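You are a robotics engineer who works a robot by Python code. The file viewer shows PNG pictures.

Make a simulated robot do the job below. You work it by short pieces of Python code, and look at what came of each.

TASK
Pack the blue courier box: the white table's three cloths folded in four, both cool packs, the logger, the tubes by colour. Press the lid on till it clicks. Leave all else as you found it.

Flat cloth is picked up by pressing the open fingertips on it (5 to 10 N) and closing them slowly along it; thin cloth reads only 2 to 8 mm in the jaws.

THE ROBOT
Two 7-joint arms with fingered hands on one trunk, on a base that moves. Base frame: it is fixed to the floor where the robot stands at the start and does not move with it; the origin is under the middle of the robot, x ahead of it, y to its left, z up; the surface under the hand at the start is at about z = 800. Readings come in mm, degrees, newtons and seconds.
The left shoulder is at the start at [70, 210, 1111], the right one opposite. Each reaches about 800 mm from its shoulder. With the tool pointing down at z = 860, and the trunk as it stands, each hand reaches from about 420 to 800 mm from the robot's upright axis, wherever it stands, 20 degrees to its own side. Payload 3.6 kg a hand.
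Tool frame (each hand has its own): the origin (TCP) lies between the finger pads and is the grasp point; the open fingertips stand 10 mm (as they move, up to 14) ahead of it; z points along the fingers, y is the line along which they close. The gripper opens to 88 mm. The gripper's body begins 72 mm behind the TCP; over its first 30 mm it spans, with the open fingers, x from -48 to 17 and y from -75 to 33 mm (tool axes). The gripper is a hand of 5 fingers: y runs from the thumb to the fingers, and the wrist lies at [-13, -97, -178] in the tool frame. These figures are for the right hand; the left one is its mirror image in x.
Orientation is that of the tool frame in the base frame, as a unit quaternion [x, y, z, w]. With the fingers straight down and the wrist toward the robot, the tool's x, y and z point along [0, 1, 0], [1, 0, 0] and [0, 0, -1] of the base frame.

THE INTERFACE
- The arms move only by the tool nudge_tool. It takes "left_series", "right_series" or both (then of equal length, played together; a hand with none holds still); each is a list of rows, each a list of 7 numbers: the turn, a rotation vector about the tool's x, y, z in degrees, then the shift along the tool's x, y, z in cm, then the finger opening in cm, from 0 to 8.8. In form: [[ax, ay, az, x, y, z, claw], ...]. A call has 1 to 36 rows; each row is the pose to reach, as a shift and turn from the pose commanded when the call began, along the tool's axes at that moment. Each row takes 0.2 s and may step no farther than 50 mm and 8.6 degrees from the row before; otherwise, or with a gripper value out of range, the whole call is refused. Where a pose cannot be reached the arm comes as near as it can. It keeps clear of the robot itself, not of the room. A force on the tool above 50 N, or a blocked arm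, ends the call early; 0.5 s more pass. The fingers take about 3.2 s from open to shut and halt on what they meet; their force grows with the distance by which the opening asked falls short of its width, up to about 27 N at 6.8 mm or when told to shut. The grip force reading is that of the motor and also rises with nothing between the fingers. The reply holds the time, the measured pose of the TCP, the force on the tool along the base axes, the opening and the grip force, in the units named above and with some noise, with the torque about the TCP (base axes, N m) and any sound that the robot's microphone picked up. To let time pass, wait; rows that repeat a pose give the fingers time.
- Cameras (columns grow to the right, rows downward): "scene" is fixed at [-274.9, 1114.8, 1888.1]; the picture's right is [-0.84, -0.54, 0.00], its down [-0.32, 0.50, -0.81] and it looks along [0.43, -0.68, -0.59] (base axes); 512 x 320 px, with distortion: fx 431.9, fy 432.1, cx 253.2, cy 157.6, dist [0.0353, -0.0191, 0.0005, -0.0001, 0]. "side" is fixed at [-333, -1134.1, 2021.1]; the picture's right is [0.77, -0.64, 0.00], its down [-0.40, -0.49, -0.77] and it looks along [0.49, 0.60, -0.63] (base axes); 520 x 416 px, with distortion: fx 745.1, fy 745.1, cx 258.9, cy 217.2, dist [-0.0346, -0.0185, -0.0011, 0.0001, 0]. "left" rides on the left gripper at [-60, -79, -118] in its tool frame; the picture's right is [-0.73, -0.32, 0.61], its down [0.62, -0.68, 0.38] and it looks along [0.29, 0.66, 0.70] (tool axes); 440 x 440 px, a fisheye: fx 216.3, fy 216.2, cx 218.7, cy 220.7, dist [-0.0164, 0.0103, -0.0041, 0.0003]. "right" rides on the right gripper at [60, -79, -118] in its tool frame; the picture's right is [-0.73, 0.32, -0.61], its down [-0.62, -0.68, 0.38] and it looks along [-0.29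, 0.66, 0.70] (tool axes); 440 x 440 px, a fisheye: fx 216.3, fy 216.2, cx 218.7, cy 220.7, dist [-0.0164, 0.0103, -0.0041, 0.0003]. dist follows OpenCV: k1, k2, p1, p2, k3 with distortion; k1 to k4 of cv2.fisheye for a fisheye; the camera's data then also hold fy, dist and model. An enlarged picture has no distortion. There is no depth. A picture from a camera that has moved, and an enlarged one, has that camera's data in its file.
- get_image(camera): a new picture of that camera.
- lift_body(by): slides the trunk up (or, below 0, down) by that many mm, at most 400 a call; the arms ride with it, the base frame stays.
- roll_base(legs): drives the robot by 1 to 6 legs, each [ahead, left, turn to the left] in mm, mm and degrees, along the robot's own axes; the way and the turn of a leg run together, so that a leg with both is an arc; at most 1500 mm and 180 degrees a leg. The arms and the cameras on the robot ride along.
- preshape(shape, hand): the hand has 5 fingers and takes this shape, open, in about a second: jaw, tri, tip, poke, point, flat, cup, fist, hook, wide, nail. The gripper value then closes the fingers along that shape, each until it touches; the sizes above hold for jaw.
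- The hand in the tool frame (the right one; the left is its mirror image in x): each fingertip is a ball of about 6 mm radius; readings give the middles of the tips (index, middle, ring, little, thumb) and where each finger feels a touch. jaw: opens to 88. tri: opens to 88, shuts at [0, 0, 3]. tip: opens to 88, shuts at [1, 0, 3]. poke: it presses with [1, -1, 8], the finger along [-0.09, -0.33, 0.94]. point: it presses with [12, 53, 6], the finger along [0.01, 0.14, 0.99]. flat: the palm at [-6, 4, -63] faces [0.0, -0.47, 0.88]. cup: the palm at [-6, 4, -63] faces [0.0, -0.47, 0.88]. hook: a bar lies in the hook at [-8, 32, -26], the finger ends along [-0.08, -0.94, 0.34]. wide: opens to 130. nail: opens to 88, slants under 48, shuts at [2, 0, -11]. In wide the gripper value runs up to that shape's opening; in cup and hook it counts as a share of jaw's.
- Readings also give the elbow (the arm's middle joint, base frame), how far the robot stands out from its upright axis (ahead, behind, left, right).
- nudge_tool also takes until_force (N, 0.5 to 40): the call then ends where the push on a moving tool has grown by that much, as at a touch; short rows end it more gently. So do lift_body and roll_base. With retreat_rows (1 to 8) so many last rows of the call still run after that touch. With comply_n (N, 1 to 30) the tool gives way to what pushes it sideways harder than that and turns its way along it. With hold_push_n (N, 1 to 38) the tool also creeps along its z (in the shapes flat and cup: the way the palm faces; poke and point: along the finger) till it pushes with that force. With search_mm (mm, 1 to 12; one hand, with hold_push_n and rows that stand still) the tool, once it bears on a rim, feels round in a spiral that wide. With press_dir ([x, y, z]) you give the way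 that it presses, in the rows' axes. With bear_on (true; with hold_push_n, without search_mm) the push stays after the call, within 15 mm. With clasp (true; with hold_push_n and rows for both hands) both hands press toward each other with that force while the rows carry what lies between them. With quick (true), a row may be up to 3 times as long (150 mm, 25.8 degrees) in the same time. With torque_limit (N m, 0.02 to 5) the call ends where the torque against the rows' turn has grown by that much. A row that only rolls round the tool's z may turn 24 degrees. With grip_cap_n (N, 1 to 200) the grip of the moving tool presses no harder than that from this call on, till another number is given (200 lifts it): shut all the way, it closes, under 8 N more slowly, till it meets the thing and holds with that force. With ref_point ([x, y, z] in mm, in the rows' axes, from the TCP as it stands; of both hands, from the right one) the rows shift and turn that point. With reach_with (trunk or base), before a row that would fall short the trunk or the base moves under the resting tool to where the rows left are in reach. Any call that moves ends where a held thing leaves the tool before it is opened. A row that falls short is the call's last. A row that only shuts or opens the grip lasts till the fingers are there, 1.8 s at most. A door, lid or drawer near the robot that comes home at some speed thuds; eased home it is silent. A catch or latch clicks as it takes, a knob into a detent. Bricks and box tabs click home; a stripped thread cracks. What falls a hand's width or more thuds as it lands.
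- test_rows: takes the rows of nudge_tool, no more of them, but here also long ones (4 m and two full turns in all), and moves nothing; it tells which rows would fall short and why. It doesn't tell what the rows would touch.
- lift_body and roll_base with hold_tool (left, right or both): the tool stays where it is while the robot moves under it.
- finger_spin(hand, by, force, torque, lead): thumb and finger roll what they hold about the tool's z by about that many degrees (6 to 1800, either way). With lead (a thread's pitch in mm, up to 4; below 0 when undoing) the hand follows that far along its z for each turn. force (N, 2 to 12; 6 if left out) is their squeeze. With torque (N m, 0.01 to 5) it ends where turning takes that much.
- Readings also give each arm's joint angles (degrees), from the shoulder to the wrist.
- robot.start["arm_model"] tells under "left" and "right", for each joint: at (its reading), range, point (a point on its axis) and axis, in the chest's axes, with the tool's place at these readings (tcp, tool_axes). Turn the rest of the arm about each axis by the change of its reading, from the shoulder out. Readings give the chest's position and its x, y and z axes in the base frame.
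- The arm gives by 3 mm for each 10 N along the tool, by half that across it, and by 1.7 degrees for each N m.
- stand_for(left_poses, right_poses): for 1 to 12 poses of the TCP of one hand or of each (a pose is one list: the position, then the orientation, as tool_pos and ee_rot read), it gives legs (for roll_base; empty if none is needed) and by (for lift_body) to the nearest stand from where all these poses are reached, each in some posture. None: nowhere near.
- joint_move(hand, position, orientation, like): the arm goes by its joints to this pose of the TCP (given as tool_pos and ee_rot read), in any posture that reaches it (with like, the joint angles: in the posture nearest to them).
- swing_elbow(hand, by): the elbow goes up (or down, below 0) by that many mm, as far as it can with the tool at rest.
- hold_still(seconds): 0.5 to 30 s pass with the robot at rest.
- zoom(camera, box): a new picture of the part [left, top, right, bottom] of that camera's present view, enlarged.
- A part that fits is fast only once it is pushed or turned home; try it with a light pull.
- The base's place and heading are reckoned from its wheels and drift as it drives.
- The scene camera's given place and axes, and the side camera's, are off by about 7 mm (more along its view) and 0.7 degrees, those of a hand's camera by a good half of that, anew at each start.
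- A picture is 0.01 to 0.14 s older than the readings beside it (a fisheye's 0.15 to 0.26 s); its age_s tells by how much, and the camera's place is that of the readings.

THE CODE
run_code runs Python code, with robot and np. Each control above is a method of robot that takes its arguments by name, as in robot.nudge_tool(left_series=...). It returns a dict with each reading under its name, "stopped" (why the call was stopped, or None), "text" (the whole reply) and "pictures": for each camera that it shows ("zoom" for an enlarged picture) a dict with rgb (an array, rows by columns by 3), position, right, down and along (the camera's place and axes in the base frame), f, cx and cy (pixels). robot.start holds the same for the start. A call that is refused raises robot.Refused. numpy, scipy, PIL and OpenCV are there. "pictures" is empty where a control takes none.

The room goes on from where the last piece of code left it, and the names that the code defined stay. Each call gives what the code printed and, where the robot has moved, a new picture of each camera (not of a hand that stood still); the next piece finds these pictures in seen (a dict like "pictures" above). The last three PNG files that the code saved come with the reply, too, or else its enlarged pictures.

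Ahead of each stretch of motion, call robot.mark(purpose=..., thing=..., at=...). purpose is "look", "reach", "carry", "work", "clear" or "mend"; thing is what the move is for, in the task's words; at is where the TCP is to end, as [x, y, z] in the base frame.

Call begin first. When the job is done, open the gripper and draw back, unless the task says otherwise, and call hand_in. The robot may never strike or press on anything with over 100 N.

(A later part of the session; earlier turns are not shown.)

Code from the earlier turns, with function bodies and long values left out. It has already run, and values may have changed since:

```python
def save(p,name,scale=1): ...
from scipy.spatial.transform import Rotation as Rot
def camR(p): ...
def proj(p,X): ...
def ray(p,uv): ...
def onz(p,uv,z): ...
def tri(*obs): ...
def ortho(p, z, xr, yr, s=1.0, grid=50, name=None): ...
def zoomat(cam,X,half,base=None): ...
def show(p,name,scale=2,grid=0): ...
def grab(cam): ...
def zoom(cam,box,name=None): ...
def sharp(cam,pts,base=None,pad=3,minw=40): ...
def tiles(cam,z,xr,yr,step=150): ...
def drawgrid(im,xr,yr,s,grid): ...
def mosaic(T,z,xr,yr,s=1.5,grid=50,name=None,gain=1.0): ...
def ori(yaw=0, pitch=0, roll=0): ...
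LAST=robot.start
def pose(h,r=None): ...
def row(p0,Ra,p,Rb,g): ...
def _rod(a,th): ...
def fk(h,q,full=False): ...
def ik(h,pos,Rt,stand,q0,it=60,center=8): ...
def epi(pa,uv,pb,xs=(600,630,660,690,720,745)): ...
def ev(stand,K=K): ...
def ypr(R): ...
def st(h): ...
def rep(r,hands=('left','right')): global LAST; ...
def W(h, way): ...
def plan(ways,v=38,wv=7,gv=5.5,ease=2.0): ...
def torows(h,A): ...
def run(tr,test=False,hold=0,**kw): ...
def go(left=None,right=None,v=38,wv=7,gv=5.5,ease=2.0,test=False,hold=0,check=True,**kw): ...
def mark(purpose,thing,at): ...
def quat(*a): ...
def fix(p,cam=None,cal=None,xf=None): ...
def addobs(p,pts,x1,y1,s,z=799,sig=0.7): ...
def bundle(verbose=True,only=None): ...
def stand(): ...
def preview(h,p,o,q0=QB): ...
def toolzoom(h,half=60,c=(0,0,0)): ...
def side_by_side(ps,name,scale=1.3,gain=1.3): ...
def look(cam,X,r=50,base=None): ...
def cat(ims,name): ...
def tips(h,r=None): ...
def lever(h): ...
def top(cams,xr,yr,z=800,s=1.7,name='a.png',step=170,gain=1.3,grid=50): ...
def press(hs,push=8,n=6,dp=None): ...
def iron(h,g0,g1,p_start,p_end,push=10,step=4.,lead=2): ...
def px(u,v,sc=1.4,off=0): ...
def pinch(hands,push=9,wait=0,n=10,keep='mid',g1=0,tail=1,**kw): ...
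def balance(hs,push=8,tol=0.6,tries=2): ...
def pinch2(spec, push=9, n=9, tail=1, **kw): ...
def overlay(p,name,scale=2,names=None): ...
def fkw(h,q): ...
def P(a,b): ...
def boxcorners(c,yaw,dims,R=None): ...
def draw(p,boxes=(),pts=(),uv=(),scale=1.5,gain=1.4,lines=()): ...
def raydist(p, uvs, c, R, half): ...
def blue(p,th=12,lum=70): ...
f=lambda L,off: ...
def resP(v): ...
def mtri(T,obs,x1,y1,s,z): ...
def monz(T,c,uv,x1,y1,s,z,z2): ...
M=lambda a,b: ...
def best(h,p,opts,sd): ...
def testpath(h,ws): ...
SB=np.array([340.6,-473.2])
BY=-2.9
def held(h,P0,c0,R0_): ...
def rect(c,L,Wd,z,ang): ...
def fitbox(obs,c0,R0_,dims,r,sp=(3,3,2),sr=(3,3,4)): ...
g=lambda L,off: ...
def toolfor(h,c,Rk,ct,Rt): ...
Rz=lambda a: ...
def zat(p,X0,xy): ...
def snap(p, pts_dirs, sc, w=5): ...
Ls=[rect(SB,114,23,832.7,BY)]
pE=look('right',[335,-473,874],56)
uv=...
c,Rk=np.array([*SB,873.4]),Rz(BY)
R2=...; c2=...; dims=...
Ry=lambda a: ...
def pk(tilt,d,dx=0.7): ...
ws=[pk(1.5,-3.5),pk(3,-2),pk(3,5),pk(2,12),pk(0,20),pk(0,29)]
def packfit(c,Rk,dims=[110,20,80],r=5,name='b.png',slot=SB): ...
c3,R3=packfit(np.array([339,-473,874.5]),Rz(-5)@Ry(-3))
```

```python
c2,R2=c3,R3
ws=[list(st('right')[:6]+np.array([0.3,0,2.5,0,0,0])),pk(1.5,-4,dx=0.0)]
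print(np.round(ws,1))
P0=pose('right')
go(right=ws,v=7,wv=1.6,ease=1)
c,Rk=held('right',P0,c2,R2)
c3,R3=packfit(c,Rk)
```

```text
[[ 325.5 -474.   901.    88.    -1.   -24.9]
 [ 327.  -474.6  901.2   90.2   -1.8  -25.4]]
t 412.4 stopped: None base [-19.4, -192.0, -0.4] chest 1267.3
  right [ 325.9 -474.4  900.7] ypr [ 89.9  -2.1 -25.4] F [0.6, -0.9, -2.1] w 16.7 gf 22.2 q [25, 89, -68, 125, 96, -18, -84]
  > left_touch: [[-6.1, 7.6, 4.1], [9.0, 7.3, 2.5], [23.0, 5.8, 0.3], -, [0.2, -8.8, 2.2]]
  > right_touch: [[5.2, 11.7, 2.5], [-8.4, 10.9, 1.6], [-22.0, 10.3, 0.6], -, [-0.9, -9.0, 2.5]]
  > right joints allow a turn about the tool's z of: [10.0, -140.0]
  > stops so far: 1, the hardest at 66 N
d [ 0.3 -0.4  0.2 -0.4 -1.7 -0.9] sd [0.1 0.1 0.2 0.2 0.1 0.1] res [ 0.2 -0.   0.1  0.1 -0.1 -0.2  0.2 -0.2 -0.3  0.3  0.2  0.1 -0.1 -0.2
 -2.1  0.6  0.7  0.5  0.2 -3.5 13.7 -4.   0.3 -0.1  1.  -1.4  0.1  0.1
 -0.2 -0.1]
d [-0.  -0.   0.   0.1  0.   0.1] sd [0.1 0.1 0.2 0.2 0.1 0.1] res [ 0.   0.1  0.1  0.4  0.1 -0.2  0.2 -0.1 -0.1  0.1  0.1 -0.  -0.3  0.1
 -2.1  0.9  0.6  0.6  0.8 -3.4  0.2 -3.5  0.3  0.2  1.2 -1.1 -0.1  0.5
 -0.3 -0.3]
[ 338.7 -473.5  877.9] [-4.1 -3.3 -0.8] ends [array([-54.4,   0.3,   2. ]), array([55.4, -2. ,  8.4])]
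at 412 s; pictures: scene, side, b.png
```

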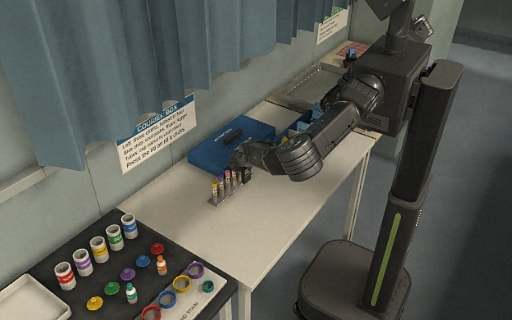

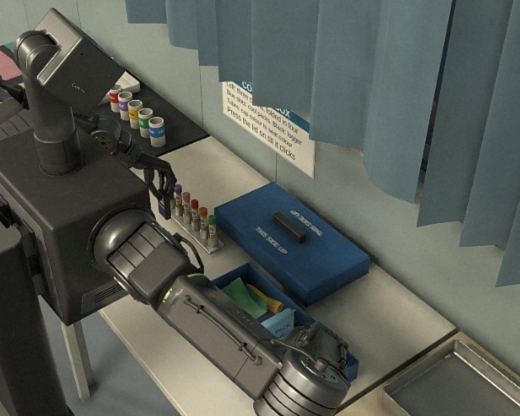

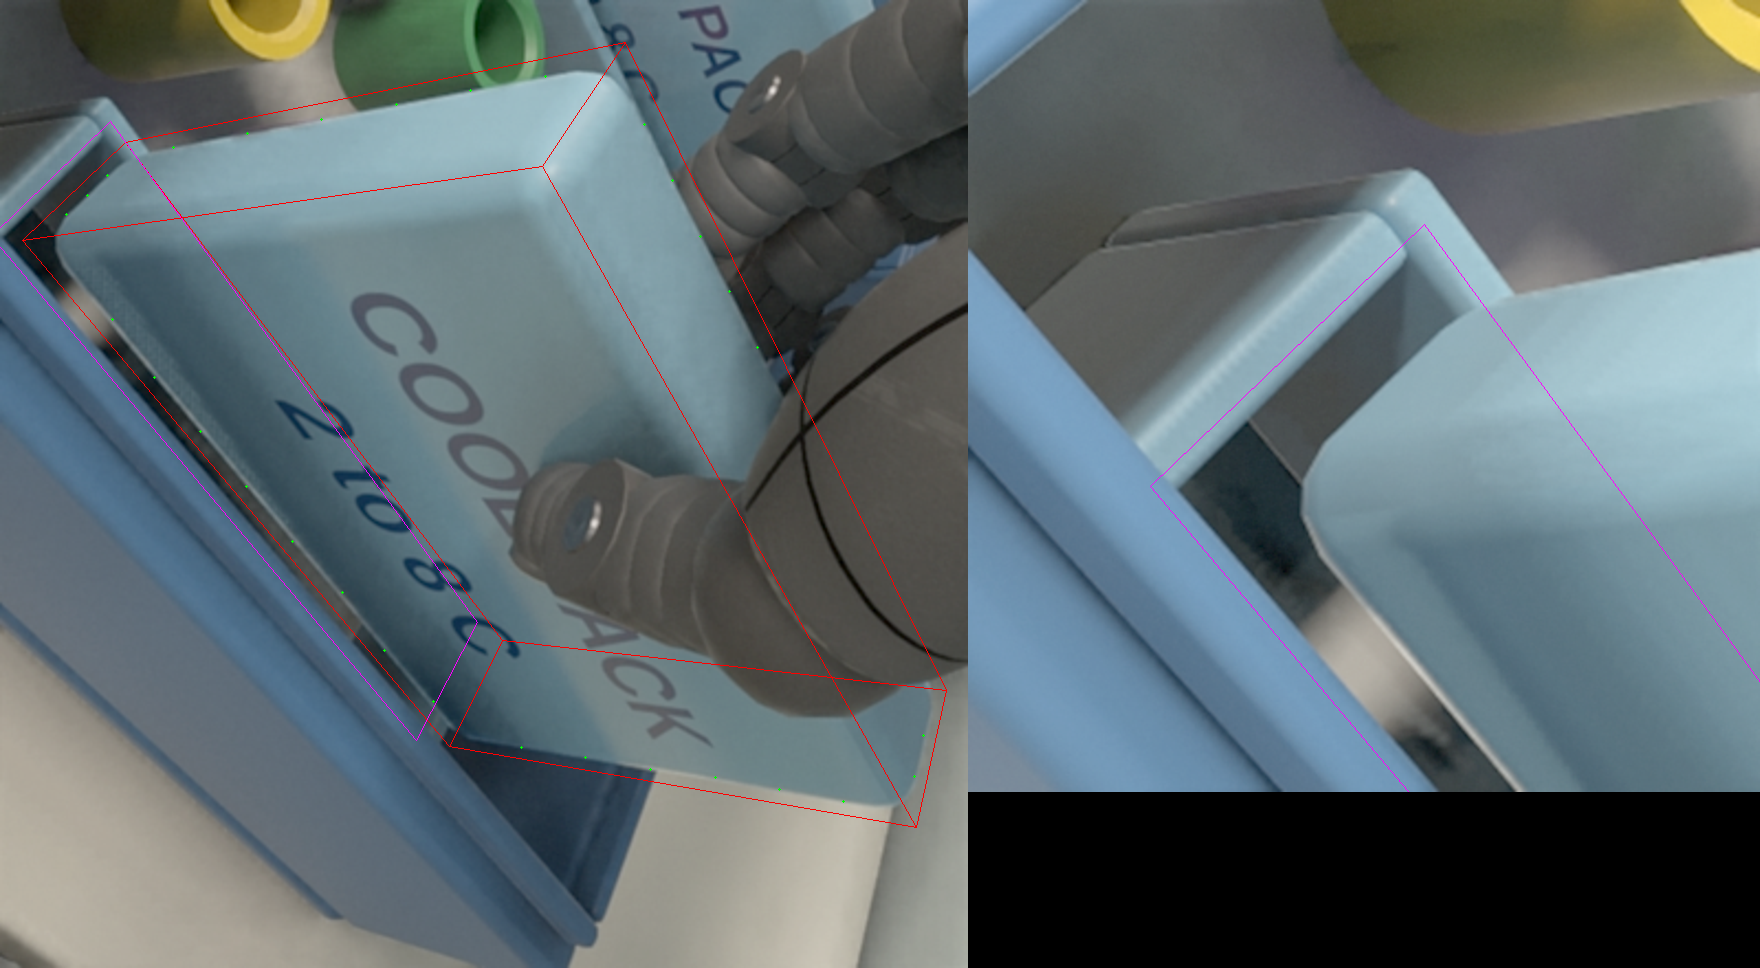

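```python
G=[robot.get_image(camera='right') for i in range(8)]
print(np.array([g['pictures']['right']['position'] for g in G]).round(2)); print(np.array([g['pictures']['right']['along'] for g in G]).round(4))
print([k for k in G[0].keys()][:12])
```

```text
[[ 221.3 -550.   983.6]
 [ 221.3 -550.   983.6]
 [ 221.3 -550.   983.6]
 [ 221.3 -550.   983.6]
 [ 221.3 -550.   983.6]
 [ 221.3 -550.   983.6]
 [ 221.3 -550.   983.6]
 [ 221.3 -550.   983.6]]
[[ 0.6  0.6 -0.5]
 [ 0.6  0.6 -0.5]
 [ 0.6  0.6 -0.5]
 [ 0.6  0.6 -0.5]
 [ 0.6  0.6 -0.5]
 [ 0.6  0.6 -0.5]
 [ 0.6  0.6 -0.5]
 [ 0.6  0.6 -0.5]]
['stopped', 'text', 'taken', 'pictures']
at 412 s; pictures: none, as the robot has not moved
```

```python
c2,R2=c3+np.array([-1.0,1.3,0]),R3
# the offset above is the picture's bias; keep the tool where it is relative to the pack
P0=pose('right')
def pk(tilt,d,dx=0.0):
    R=Rz(BY)@Ry(-tilt); corner=np.r_[SB,832.7-d]+Rz(BY)@np.array([-55+dx,0,0]); return list(toolfor('right',c2,R2,corner+R@np.array([55,0,40]),R))
ws=[pk(3,-2),pk(3,5),pk(2,12),pk(0,20),pk(0,29)]
print(st('right'),np.round(ws,1))
go(right=ws,v=7,wv=1.6,ease=1,until_force=4.5)
```

```text
[ 325.9 -474.4  900.7   89.9   -2.1  -25.4    8. ] [[ 326.8 -475.7  900.4   91.1   -1.5  -25.1]
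 [ 326.8 -475.7  893.4   91.1   -1.5  -25.1]
 [ 327.9 -475.8  885.7   91.1   -1.4  -24.1]
 [ 330.1 -475.9  876.1   91.2   -1.3  -22.1]
 [ 330.1 -475.9  867.1   91.2   -1.3  -22.1]]
t 414.4 stopped: stopped in row 6 (right hand): the force on the tool changed by as much as was asked; the commanded pose now lies on the row's line, as far along as the tool got base [-19.3, -192.0, -0.4] chest 1267.3
  right [ 329.3 -476.2  881.5] ypr [ 91.5  -1.4 -22.7] F [0.3, -1.0, -1.4] w 16.3 gf 21.9 q [25, 86, -68, 119, 104, -22, -92]
  > left_touch: [[-6.2, 8.3, 4.4], [8.7, 7.2, 3.3], [22.7, 6.0, -0.3], -, [0.1, -9.1, 1.5]]
  > right_touch: [[3.2, 11.4, 3.2], [-9.1, 11.8, 2.1], [-22.5, 9.4, -0.4], -, [-0.7, -8.6, 1.8]]
  > right joints allow a turn about the tool's z of: [20.0, -150.0]
  > stops so far: 1, the hardest at 66 N
  > stopped in row 6 (right hand): the force on the tool changed by as much as was asked; the commanded pose now lies on the row's line, as far along as the tool got
at 414 s; pictures: scene, right, side
```

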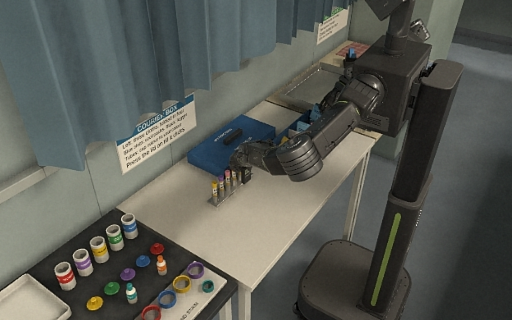

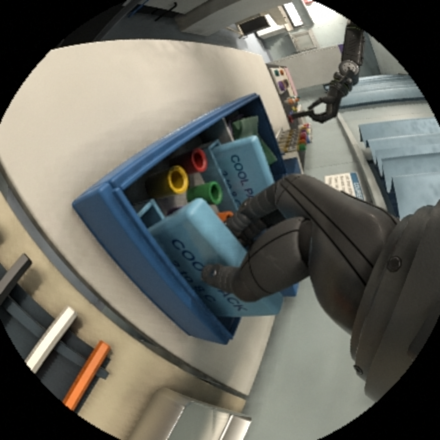

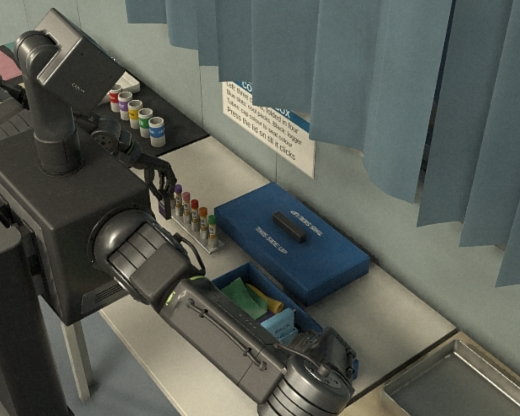

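```python
pE=look('right',[338,-473,860],60); pC=look('scene',[380,-470,860],25)
cg=np.array([335,-473.2,859]); Rg=Rz(BY)@Ry(-13)
cat([draw(pE,[boxcorners(cg,0,[110,20,80],Rg)],lines=Ls,scale=2.2,gain=1.6),draw(pC,[boxcorners(cg,0,[110,20,80],Rg)],lines=Ls,scale=1.7,gain=1.6)],'b.png')
```

```text
at 414 s; pictures: b.png
```

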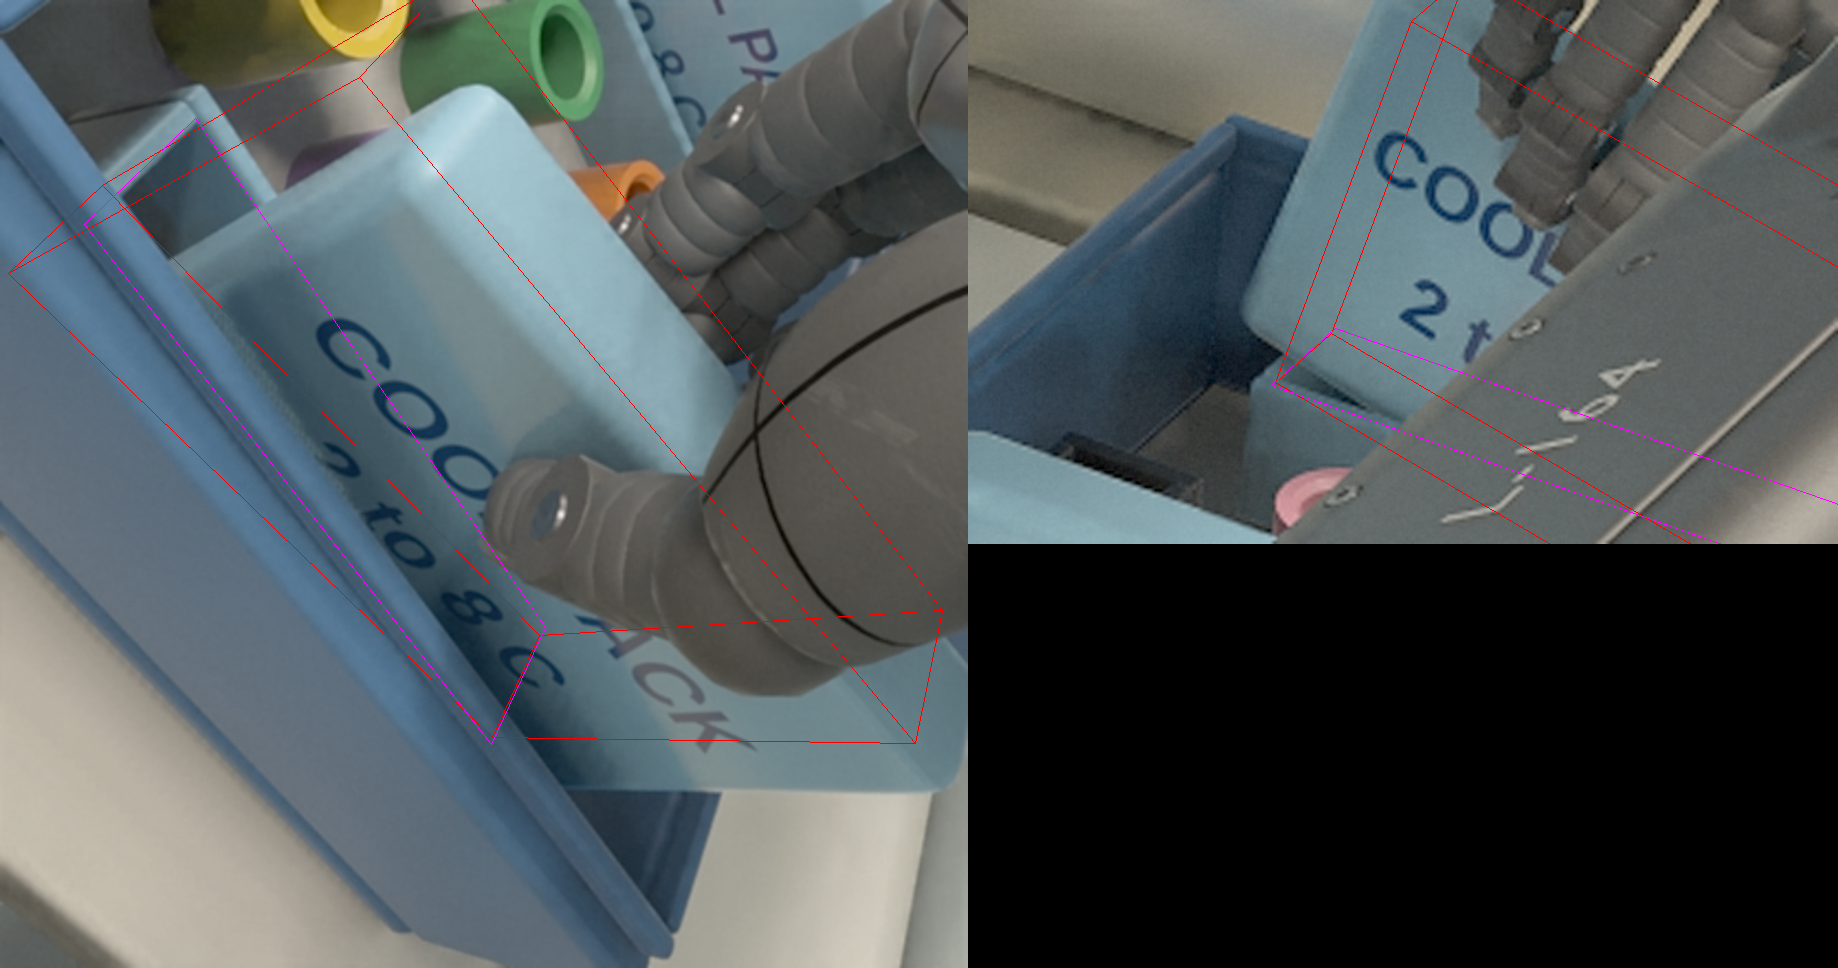

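```python
uv=snap(pE,[((200,243),(440,99),6),((520,117),(725,378),6),((580,790),(900,792),6)],2.2,w=5)
uvs=snap(pC,[((1352-968,45),(1255-968,280),5),((1275-968,343),(1380-968,402),3)],1.7,w=4)
c3,R3=fitbox([(pE,uv,0.25),(pC,uvs,0.8)],np.array([345,-473.2,863]),Rz(BY)@Ry(-14),[110,20,80],5,sp=(6,1,5),sr=(2,5,1))
print(c3,Rot.from_matrix(Rz(-BY)@R3).as_euler('zyx',degrees=True),'ends',[(Rz(-BY)@(c3+R3@np.array([s*55,0,-40])-np.r_[SB,832.7])).round(1) for s in(-1,1)])
cat([draw(pE,[boxcorners(c3,0,[110,20,80],R3)],uv=uv,lines=Ls,scale=2.2,gain=1.6),draw(pC,[boxcorners(c3,0,[110,20,80],R3)],uv=uvs,lines=Ls,scale=1.7,gain=1.6)],'b.png')
```

```text
d [ 0.9 -2.5 -0.7  0.2 -1.9 -1.4] sd [0.3 0.4 0.5 0.4 0.3 0.4] res [-0.1  0.1  0.2  0.1 -0.3  0.4  0.3 -0.3  0.1  0.  -0.1 -0.2  0.3 -0.2
  0.6 -1.1 -0.1  0.6  0.3  0.4  0.2  0.1 -0.   1.4 -0.4 -1. ]
[ 345.9 -475.7  862.3] [ -1.5 -15.9  -0.1] ends [array([-36.5,  -0.8, -23.9]), array([69.3, -3.6,  6.2])]
at 414 s; pictures: b.png
```

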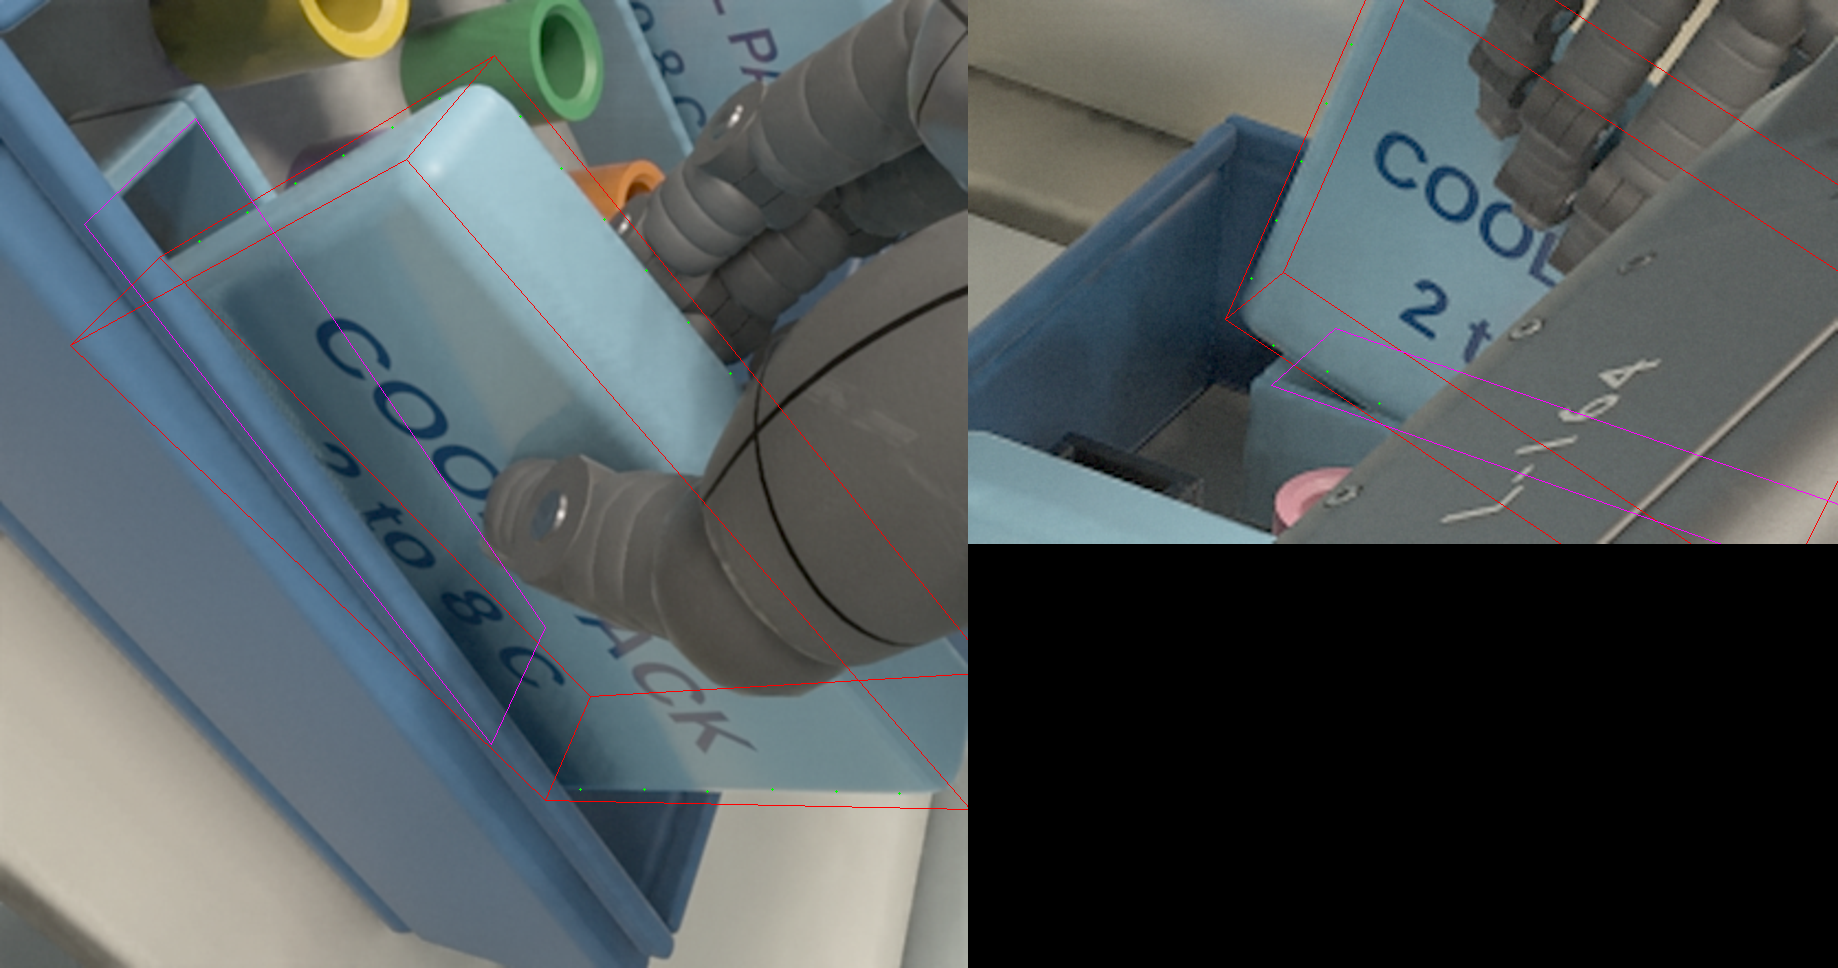

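```python
c2,R2=c3+np.array([0,0.7,0]),Rz(0.4)@R3
P0=pose('right')
ws=[pk(14,20,15),pk(8,11,0.6)]
print(st('right'),np.round(ws,1))
go(right=ws,v=7,wv=2.2,ease=1,until_force=4.5)
c,Rk=held('right',P0,c2,R2)
pE=look('right',[338,-473,868],60); pC=look('scene',[380,-470,860],25)
cat([draw(pE,[boxcorners(c,0,[110,20,80],Rk)],lines=Ls,scale=2.2,gain=1.6),draw(pC,[boxcorners(c,0,[110,20,80],Rk)],lines=Ls,scale=1.7,gain=1.6)],'b.png')
```

```text
[ 329.3 -476.2  881.5   91.5   -1.4  -22.7    8. ] [[ 328.3 -474.9  884.5   92.6   -1.5  -20.8]
 [ 321.3 -474.5  890.2   92.7   -0.9  -14.9]]
t 416.6 stopped: None base [-19.4, -192.0, -0.4] chest 1267.3
  right [ 322.7 -474.2  889.6] ypr [ 92.5  -0.5 -14.4] F [1.3, -0.7, -2.6] w 16.1 gf 22.5 q [28, 84, -66, 118, 106, -34, -88]
  > left_touch: [[-6.0, 6.9, 2.7], [8.1, 7.6, 3.3], [23.9, 5.7, 0.4], -, [-0.2, -8.8, 1.9]]
  > right_touch: [[6.6, 12.1, 2.9], [-8.8, 11.4, 1.8], [-22.8, 9.1, -0.2], -, [-0.3, -8.1, 2.9]]
  > right joints allow a turn about the tool's z of: [20.0, -150.0]
  > stops so far: 1, the hardest at 66 N
at 417 s; pictures: scene, right, side, b.png
```

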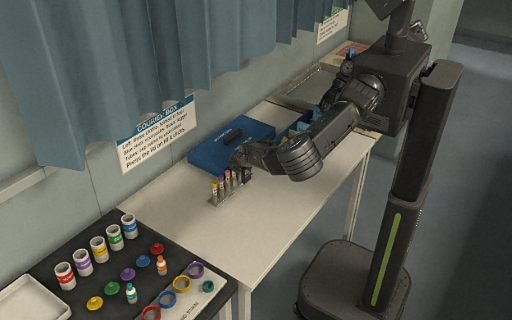

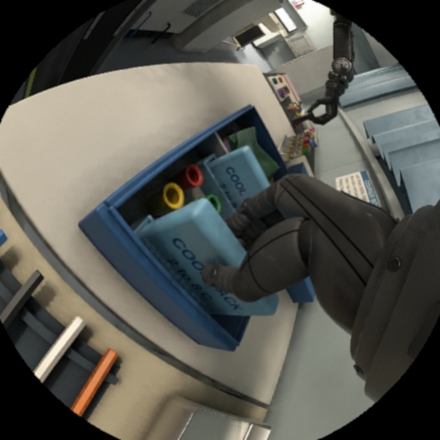

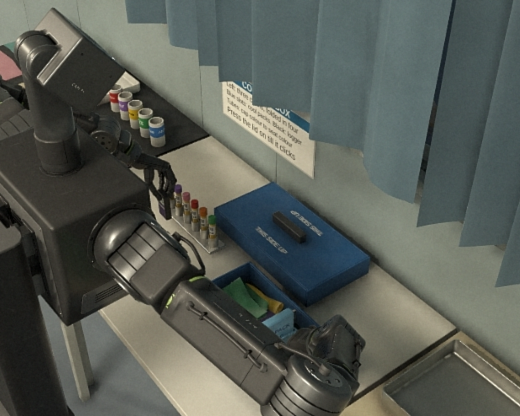

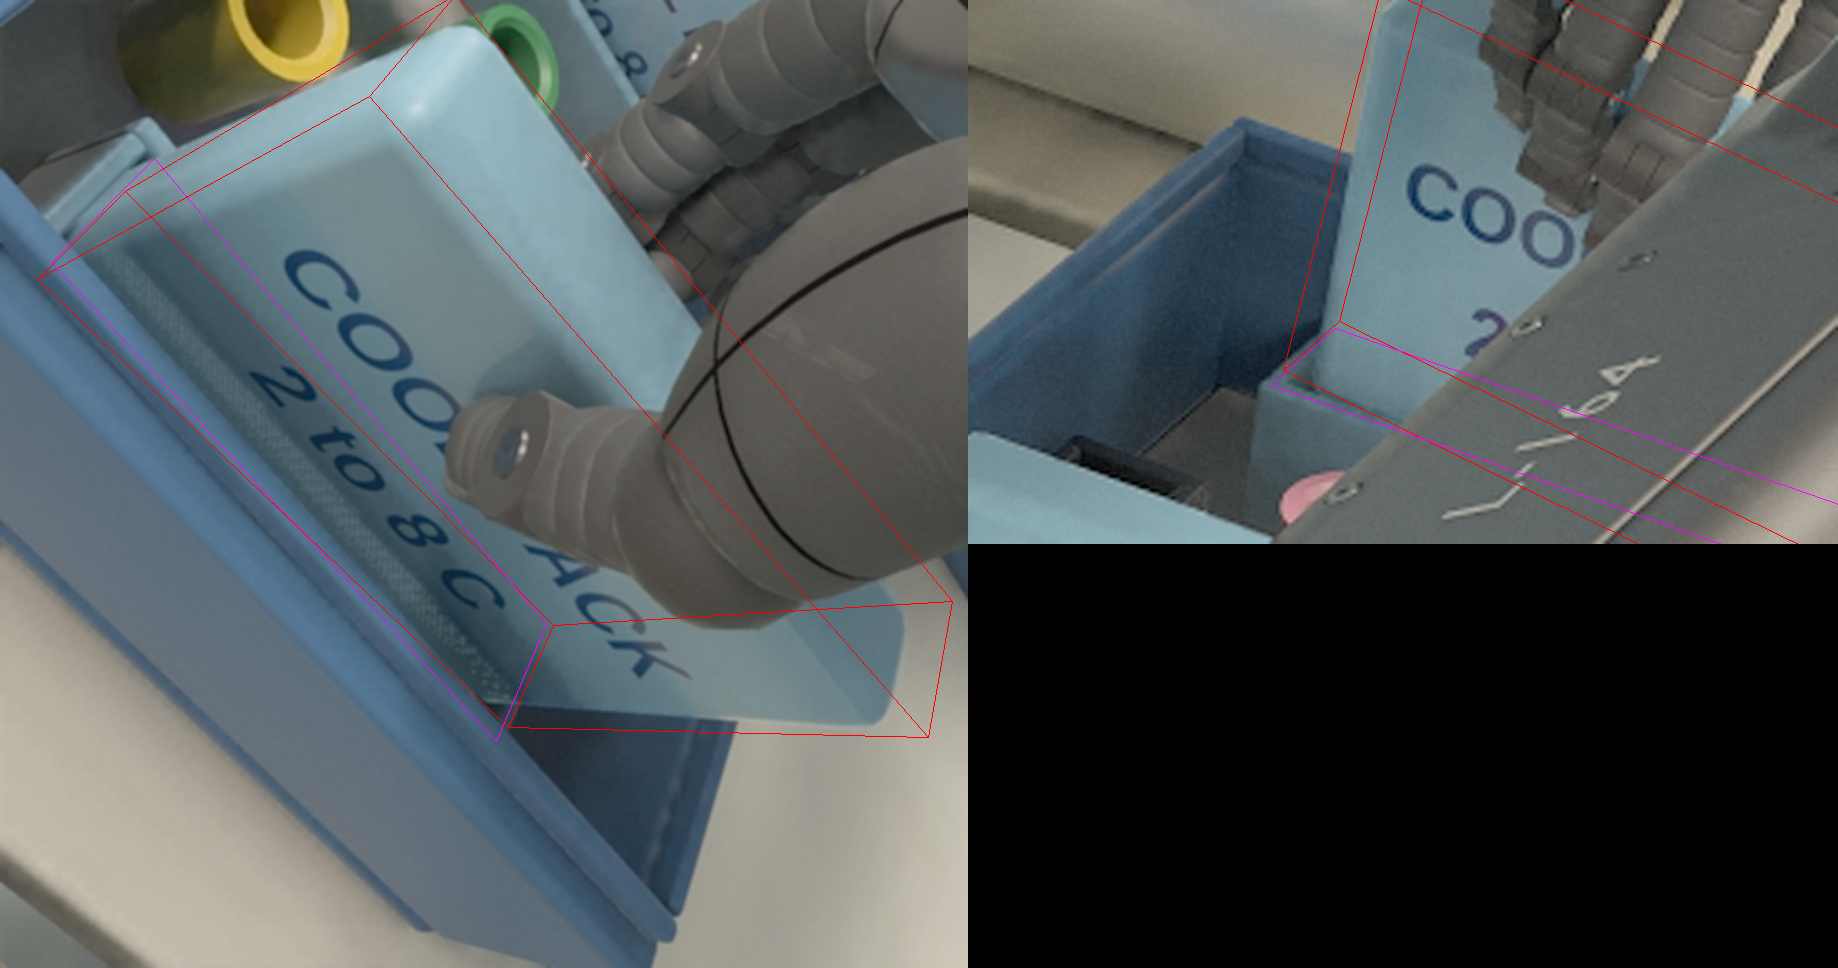

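```python
go(right=[[325,-474,882,92.5,-0.6,-12],[326,-474,866,92.5,-0.6,-11.5]],v=8,wv=2.2,ease=1,until_force=4.5)
pE=look('right',[338,-473,858],60); pC=look('scene',[380,-470,860],25)
c=np.array([SB[0]-3,SB[1],846]); Rk=Rz(BY)
cat([draw(pE,[boxcorners(c,0,[110,20,80],Rk)],lines=Ls,scale=2.2,gain=1.6),draw(pC,[boxcorners(c,0,[110,20,80],Rk)],lines=Ls,scale=1.7,gain=1.6)],'b.png')
```

```text
t 418.5 stopped: stopped in row 5 (right hand): the force on the tool changed by as much as was asked; the commanded pose now lies on the row's line, as far along as the tool got base [-19.4, -192.0, -0.4] chest 1267.3
  right [ 325.4 -474.1  869.6] ypr [ 92.6  -1.  -11.8] F [0.3, -0.6, -0.3] w 16.1 gf 22.1 q [28, 81, -66, 114, 104, -36, -87]
  > left_touch: [[-5.5, 7.3, 2.7], [7.7, 7.2, 3.3], [23.2, 6.5, -0.5], -, [0.0, -8.6, 1.5]]
  > right_touch: [[5.1, 11.8, 2.4], [-8.8, 11.3, 2.1], [-22.5, 9.2, 0.0], -, [0.4, -9.1, 2.0]]
  > right joints allow a turn about the tool's z of: [20.0, -160.0]
  > stops so far: 1, the hardest at 66 N
  > stopped in row 5 (right hand): the force on the tool changed by as much as was asked; the commanded pose now lies on the row's line, as far along as the tool got
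at 419 s; pictures: scene, right, side, b.png
```

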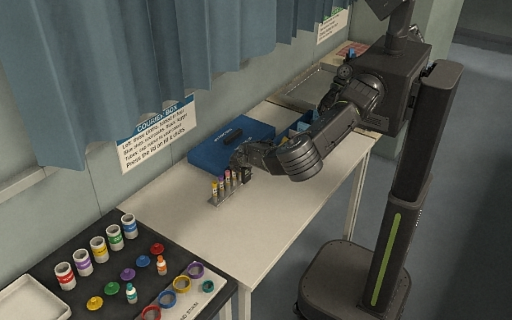

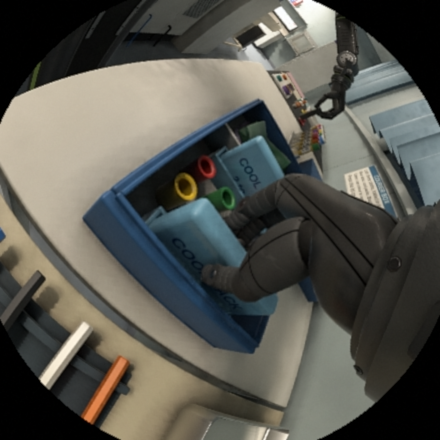

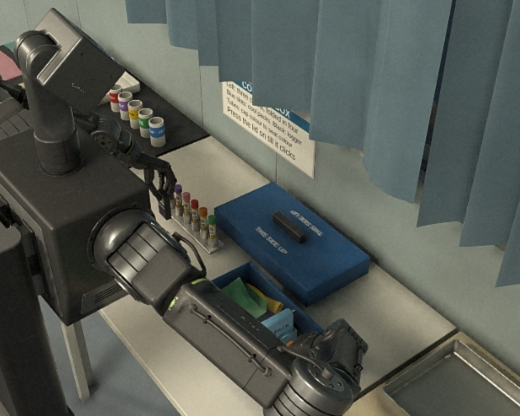

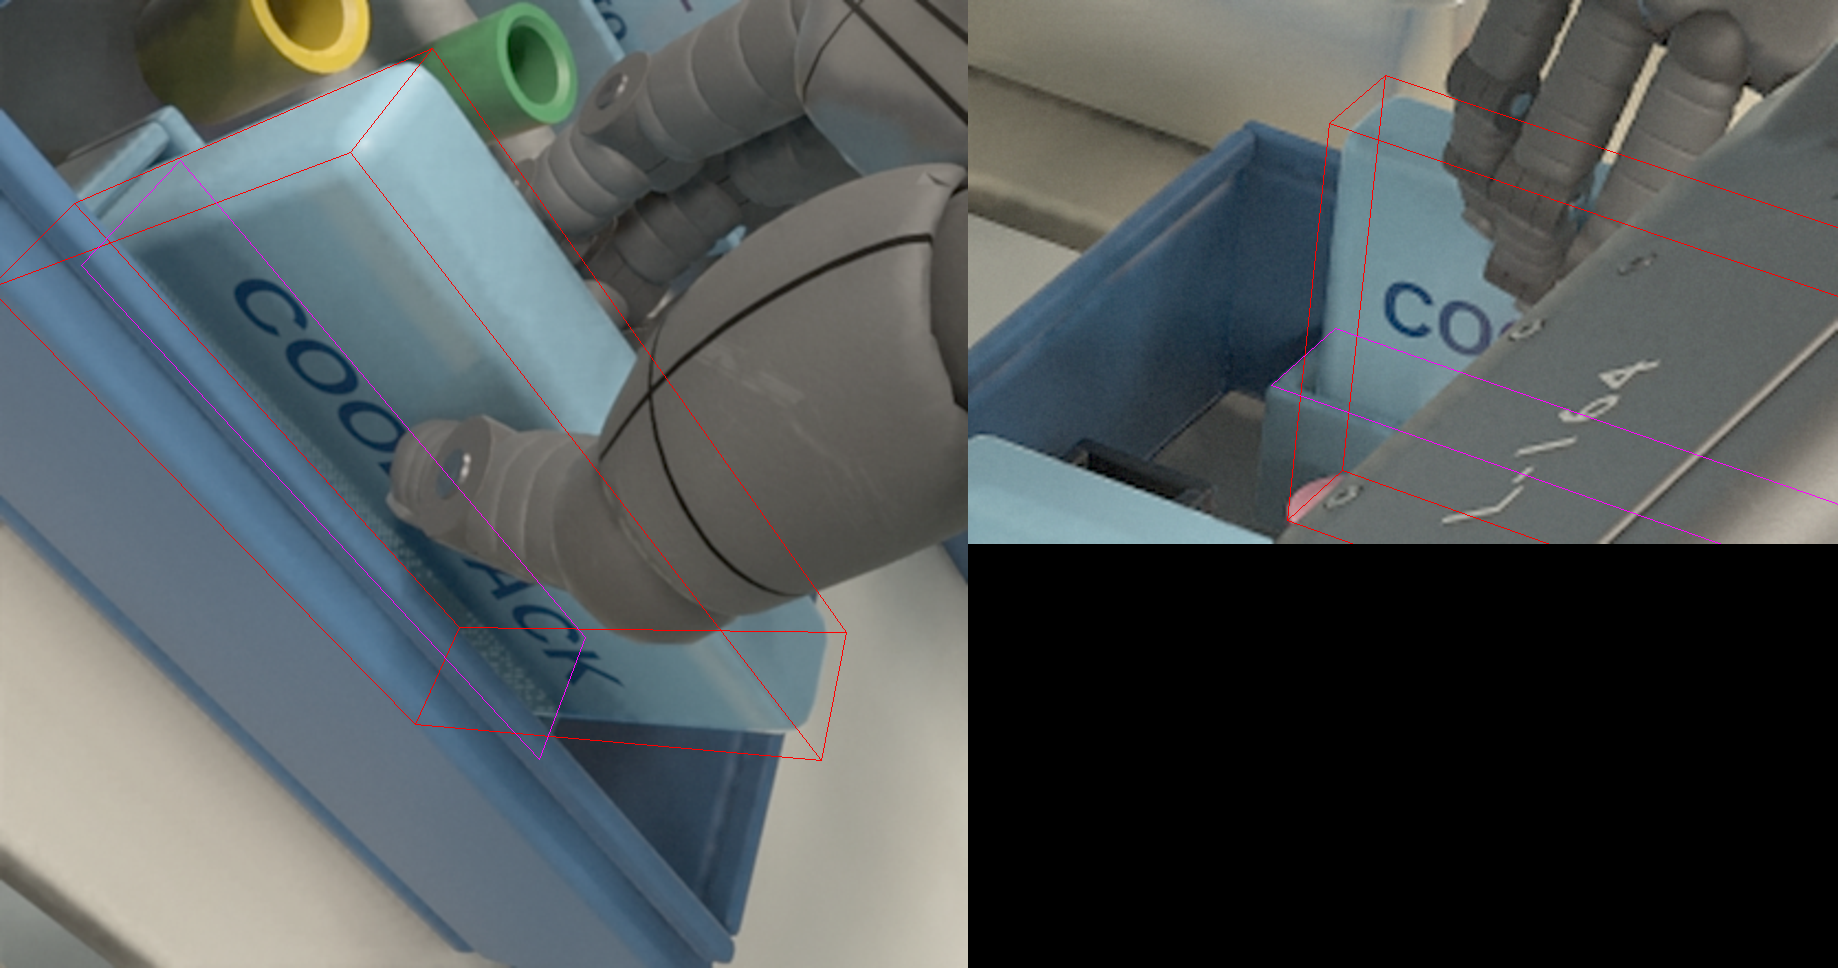

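```python
mark('clear','cool packs',[325,-474,915])
s0=st('right')
go(right=[[*s0[:6],32]],ease=0.5)
rep(robot.lift_body(by=45))
LK=np.array([409,-409.5])
L=[[390,-60,975,-8,0,-22],[400,-260,970,-3,0,-22],[407,-385,950,0,0,-22],[LK[0],LK[1],925,1,0,-22]]
Rr=[[315,-510,945,80,0,-8,32],[295,-565,985,58,0,-2,32],[282,-590,1000,46,0,0,32],[280,-592,1002,45,0,0,32]]
go(left=L,right=Rr,v=34,test=True)
q=LAST['left_joint angles']
for w in L+[[*LK,868,1,0,-22]]:
    q,e,m,el=ik('left',w[:3],ori(*w[3:6]),stand(),q); print(np.round(q),round(e),round(m),el.round())
l3=look('left',pose('left')[0]+[0,0,-25],42); l1=look('side',pose('left')[0]+[0,0,-25],45)
pl_=pose('left')[0]
cg=pl_+np.array([-0.5,0,-26.5]); Rg=Rz(-14)
cat([draw(p,[boxcorners(cg,0,[14,38,70],Rg)],scale=2,gain=1.9) for p in (l3,l1)],'a.png')
```

```text
t 420.5 stopped: None base [-19.4, -192.0, -0.4] chest 1267.3
  right [ 324.9 -474.2  869.6] ypr [ 92.6  -1.  -11.8] F [0.5, -0.4, -0.2] w 32.1 gf 0.0 q [28, 81, -66, 114, 104, -36, -87]
  > left_mean force: [-0.96, 0.73, -0.39]
  > left_touch: [[-5.1, 8.0, 3.4], [8.6, 6.7, 3.3], [22.7, 5.3, 0.1], -, [-0.2, -9.2, 1.6]]
  > right_mean force: [0.38, -0.23, -0.51]
  > right joints allow a turn about the tool's z of: [20.0, -160.0]
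  > stops so far: 1, the hardest at 66 N
t 421.9 stopped: None base [-19.4, -192.0, -0.4] chest 1312.2
  left [385.  101.5 978.3] ypr [-10.    0.2 -22.2] F [-0.8, 0.4, -0.2] w 10.4 gf 11.7 q [15, 88, -50, 120, 69, -19, 35]
  right [ 325.  -473.4  914.2] ypr [ 92.6  -1.  -11.8] F [0.9, -0.6, -0.8] w 31.9 gf 0.0 q [27, 80, -66, 114, 104, -36, -86]
  > left_touch: [[-5.1, 7.9, 2.9], [8.2, 5.6, 3.0], [22.8, 5.6, 0.2], -, [0.3, -8.5, 1.8]]
  > stops so far: 1, the hardest at 66 N
18 rows: ['every row is in reach']
[ 25.  61. -56. 129.  30. -51.  68.] 0 15 [ 138.  272. 1164.]
[ 47.  24. -83. 116.  14. -74.  95.] 0 7 [ 267.  113. 1118.]
[ 59.  -1. -97.  91.  17. -72. 111.] 0 9 [ 309.  -17. 1151.]
[  57.   -6. -100.   82.   16.  -69.  114.] 0 12 [ 300.  -47. 1146.]
[ 46.  -8. -94.  71.   6. -62. 108.] 0 15 [ 262.  -53. 1101.]
at 422 s; pictures: scene, right, left, side, a.png
```

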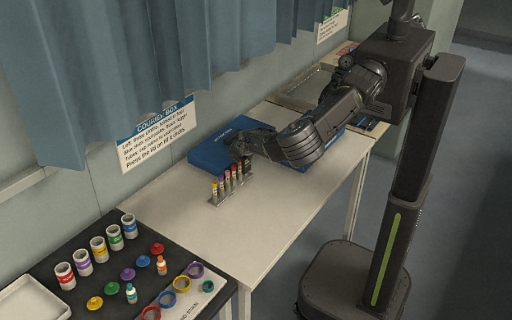

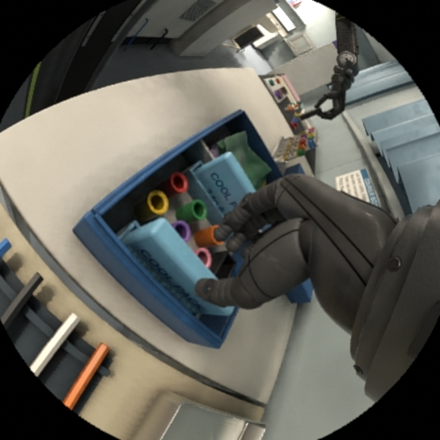

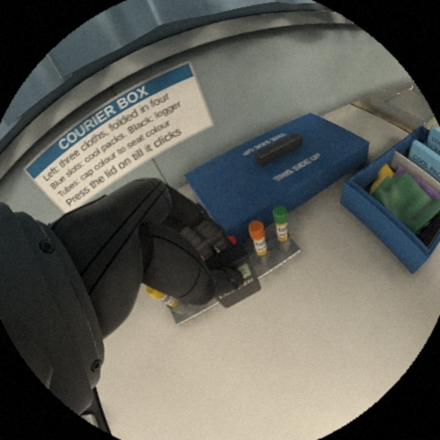

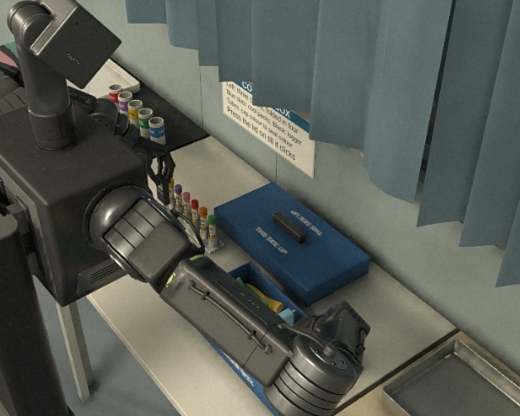

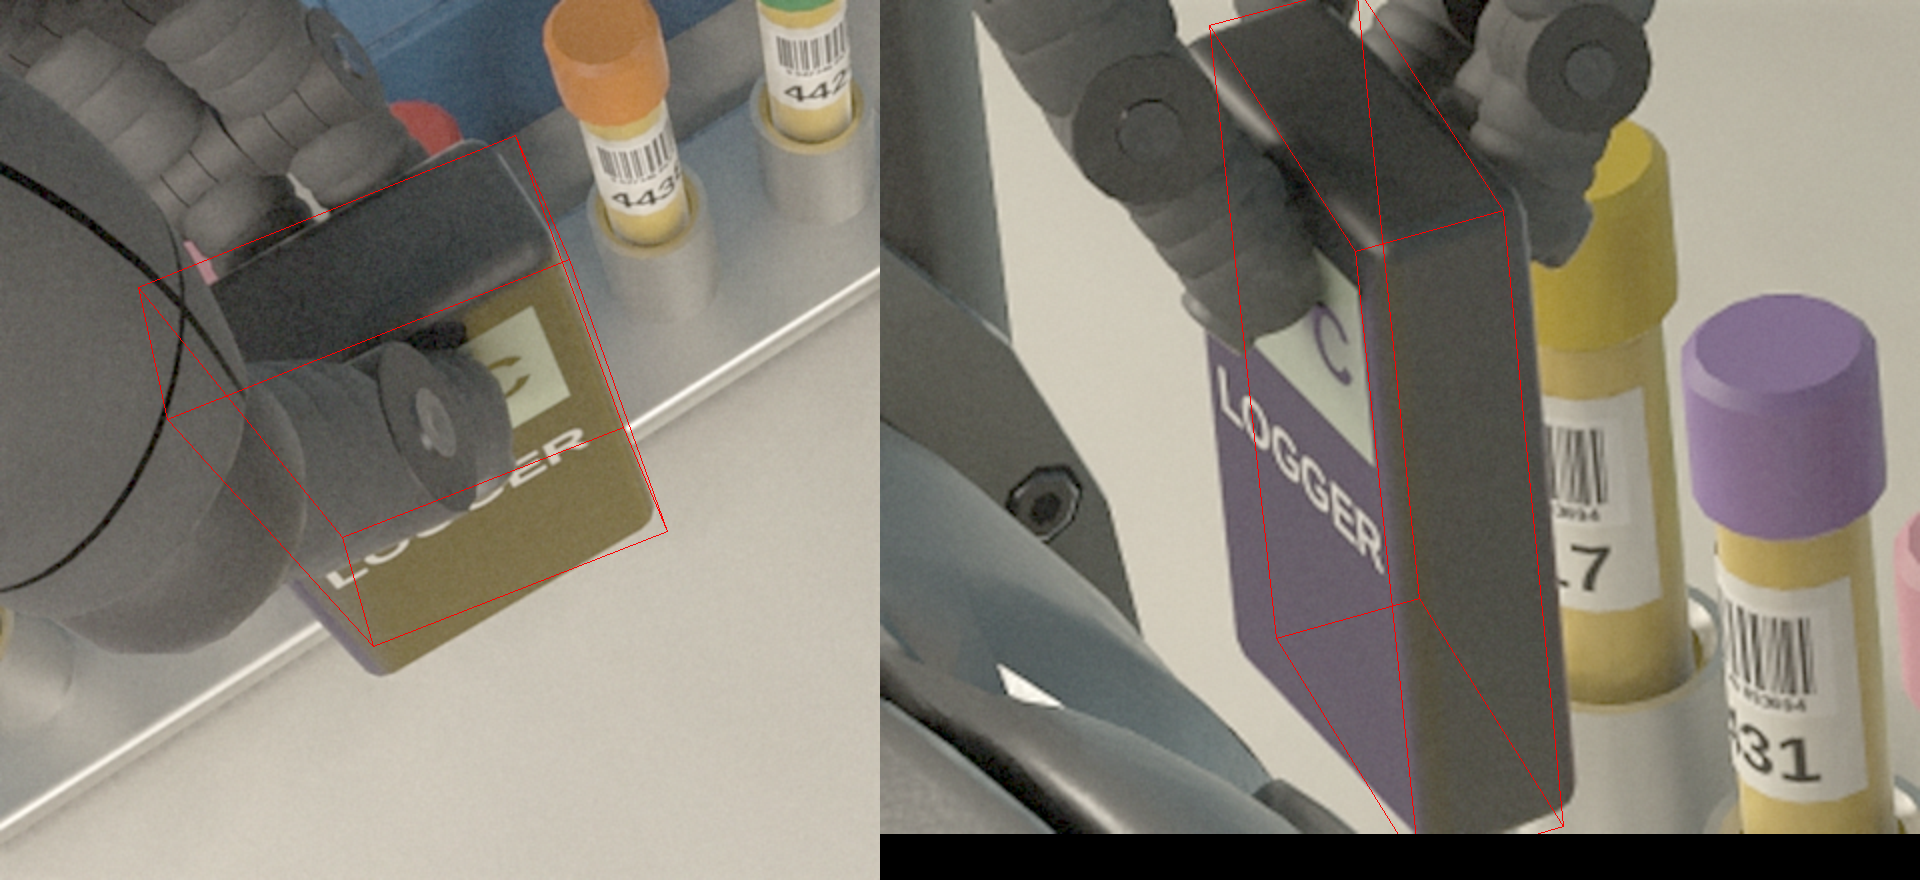

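```python
l1=look('side',pl_+[0,0,-28],55)
cat([draw(l1,scale=2,gain=1.9),draw(look('right',pl_+[0,0,-28],55),scale=1.6,gain=1.9)],'a.png')
```

```text
at 422 s; pictures: a.png
```

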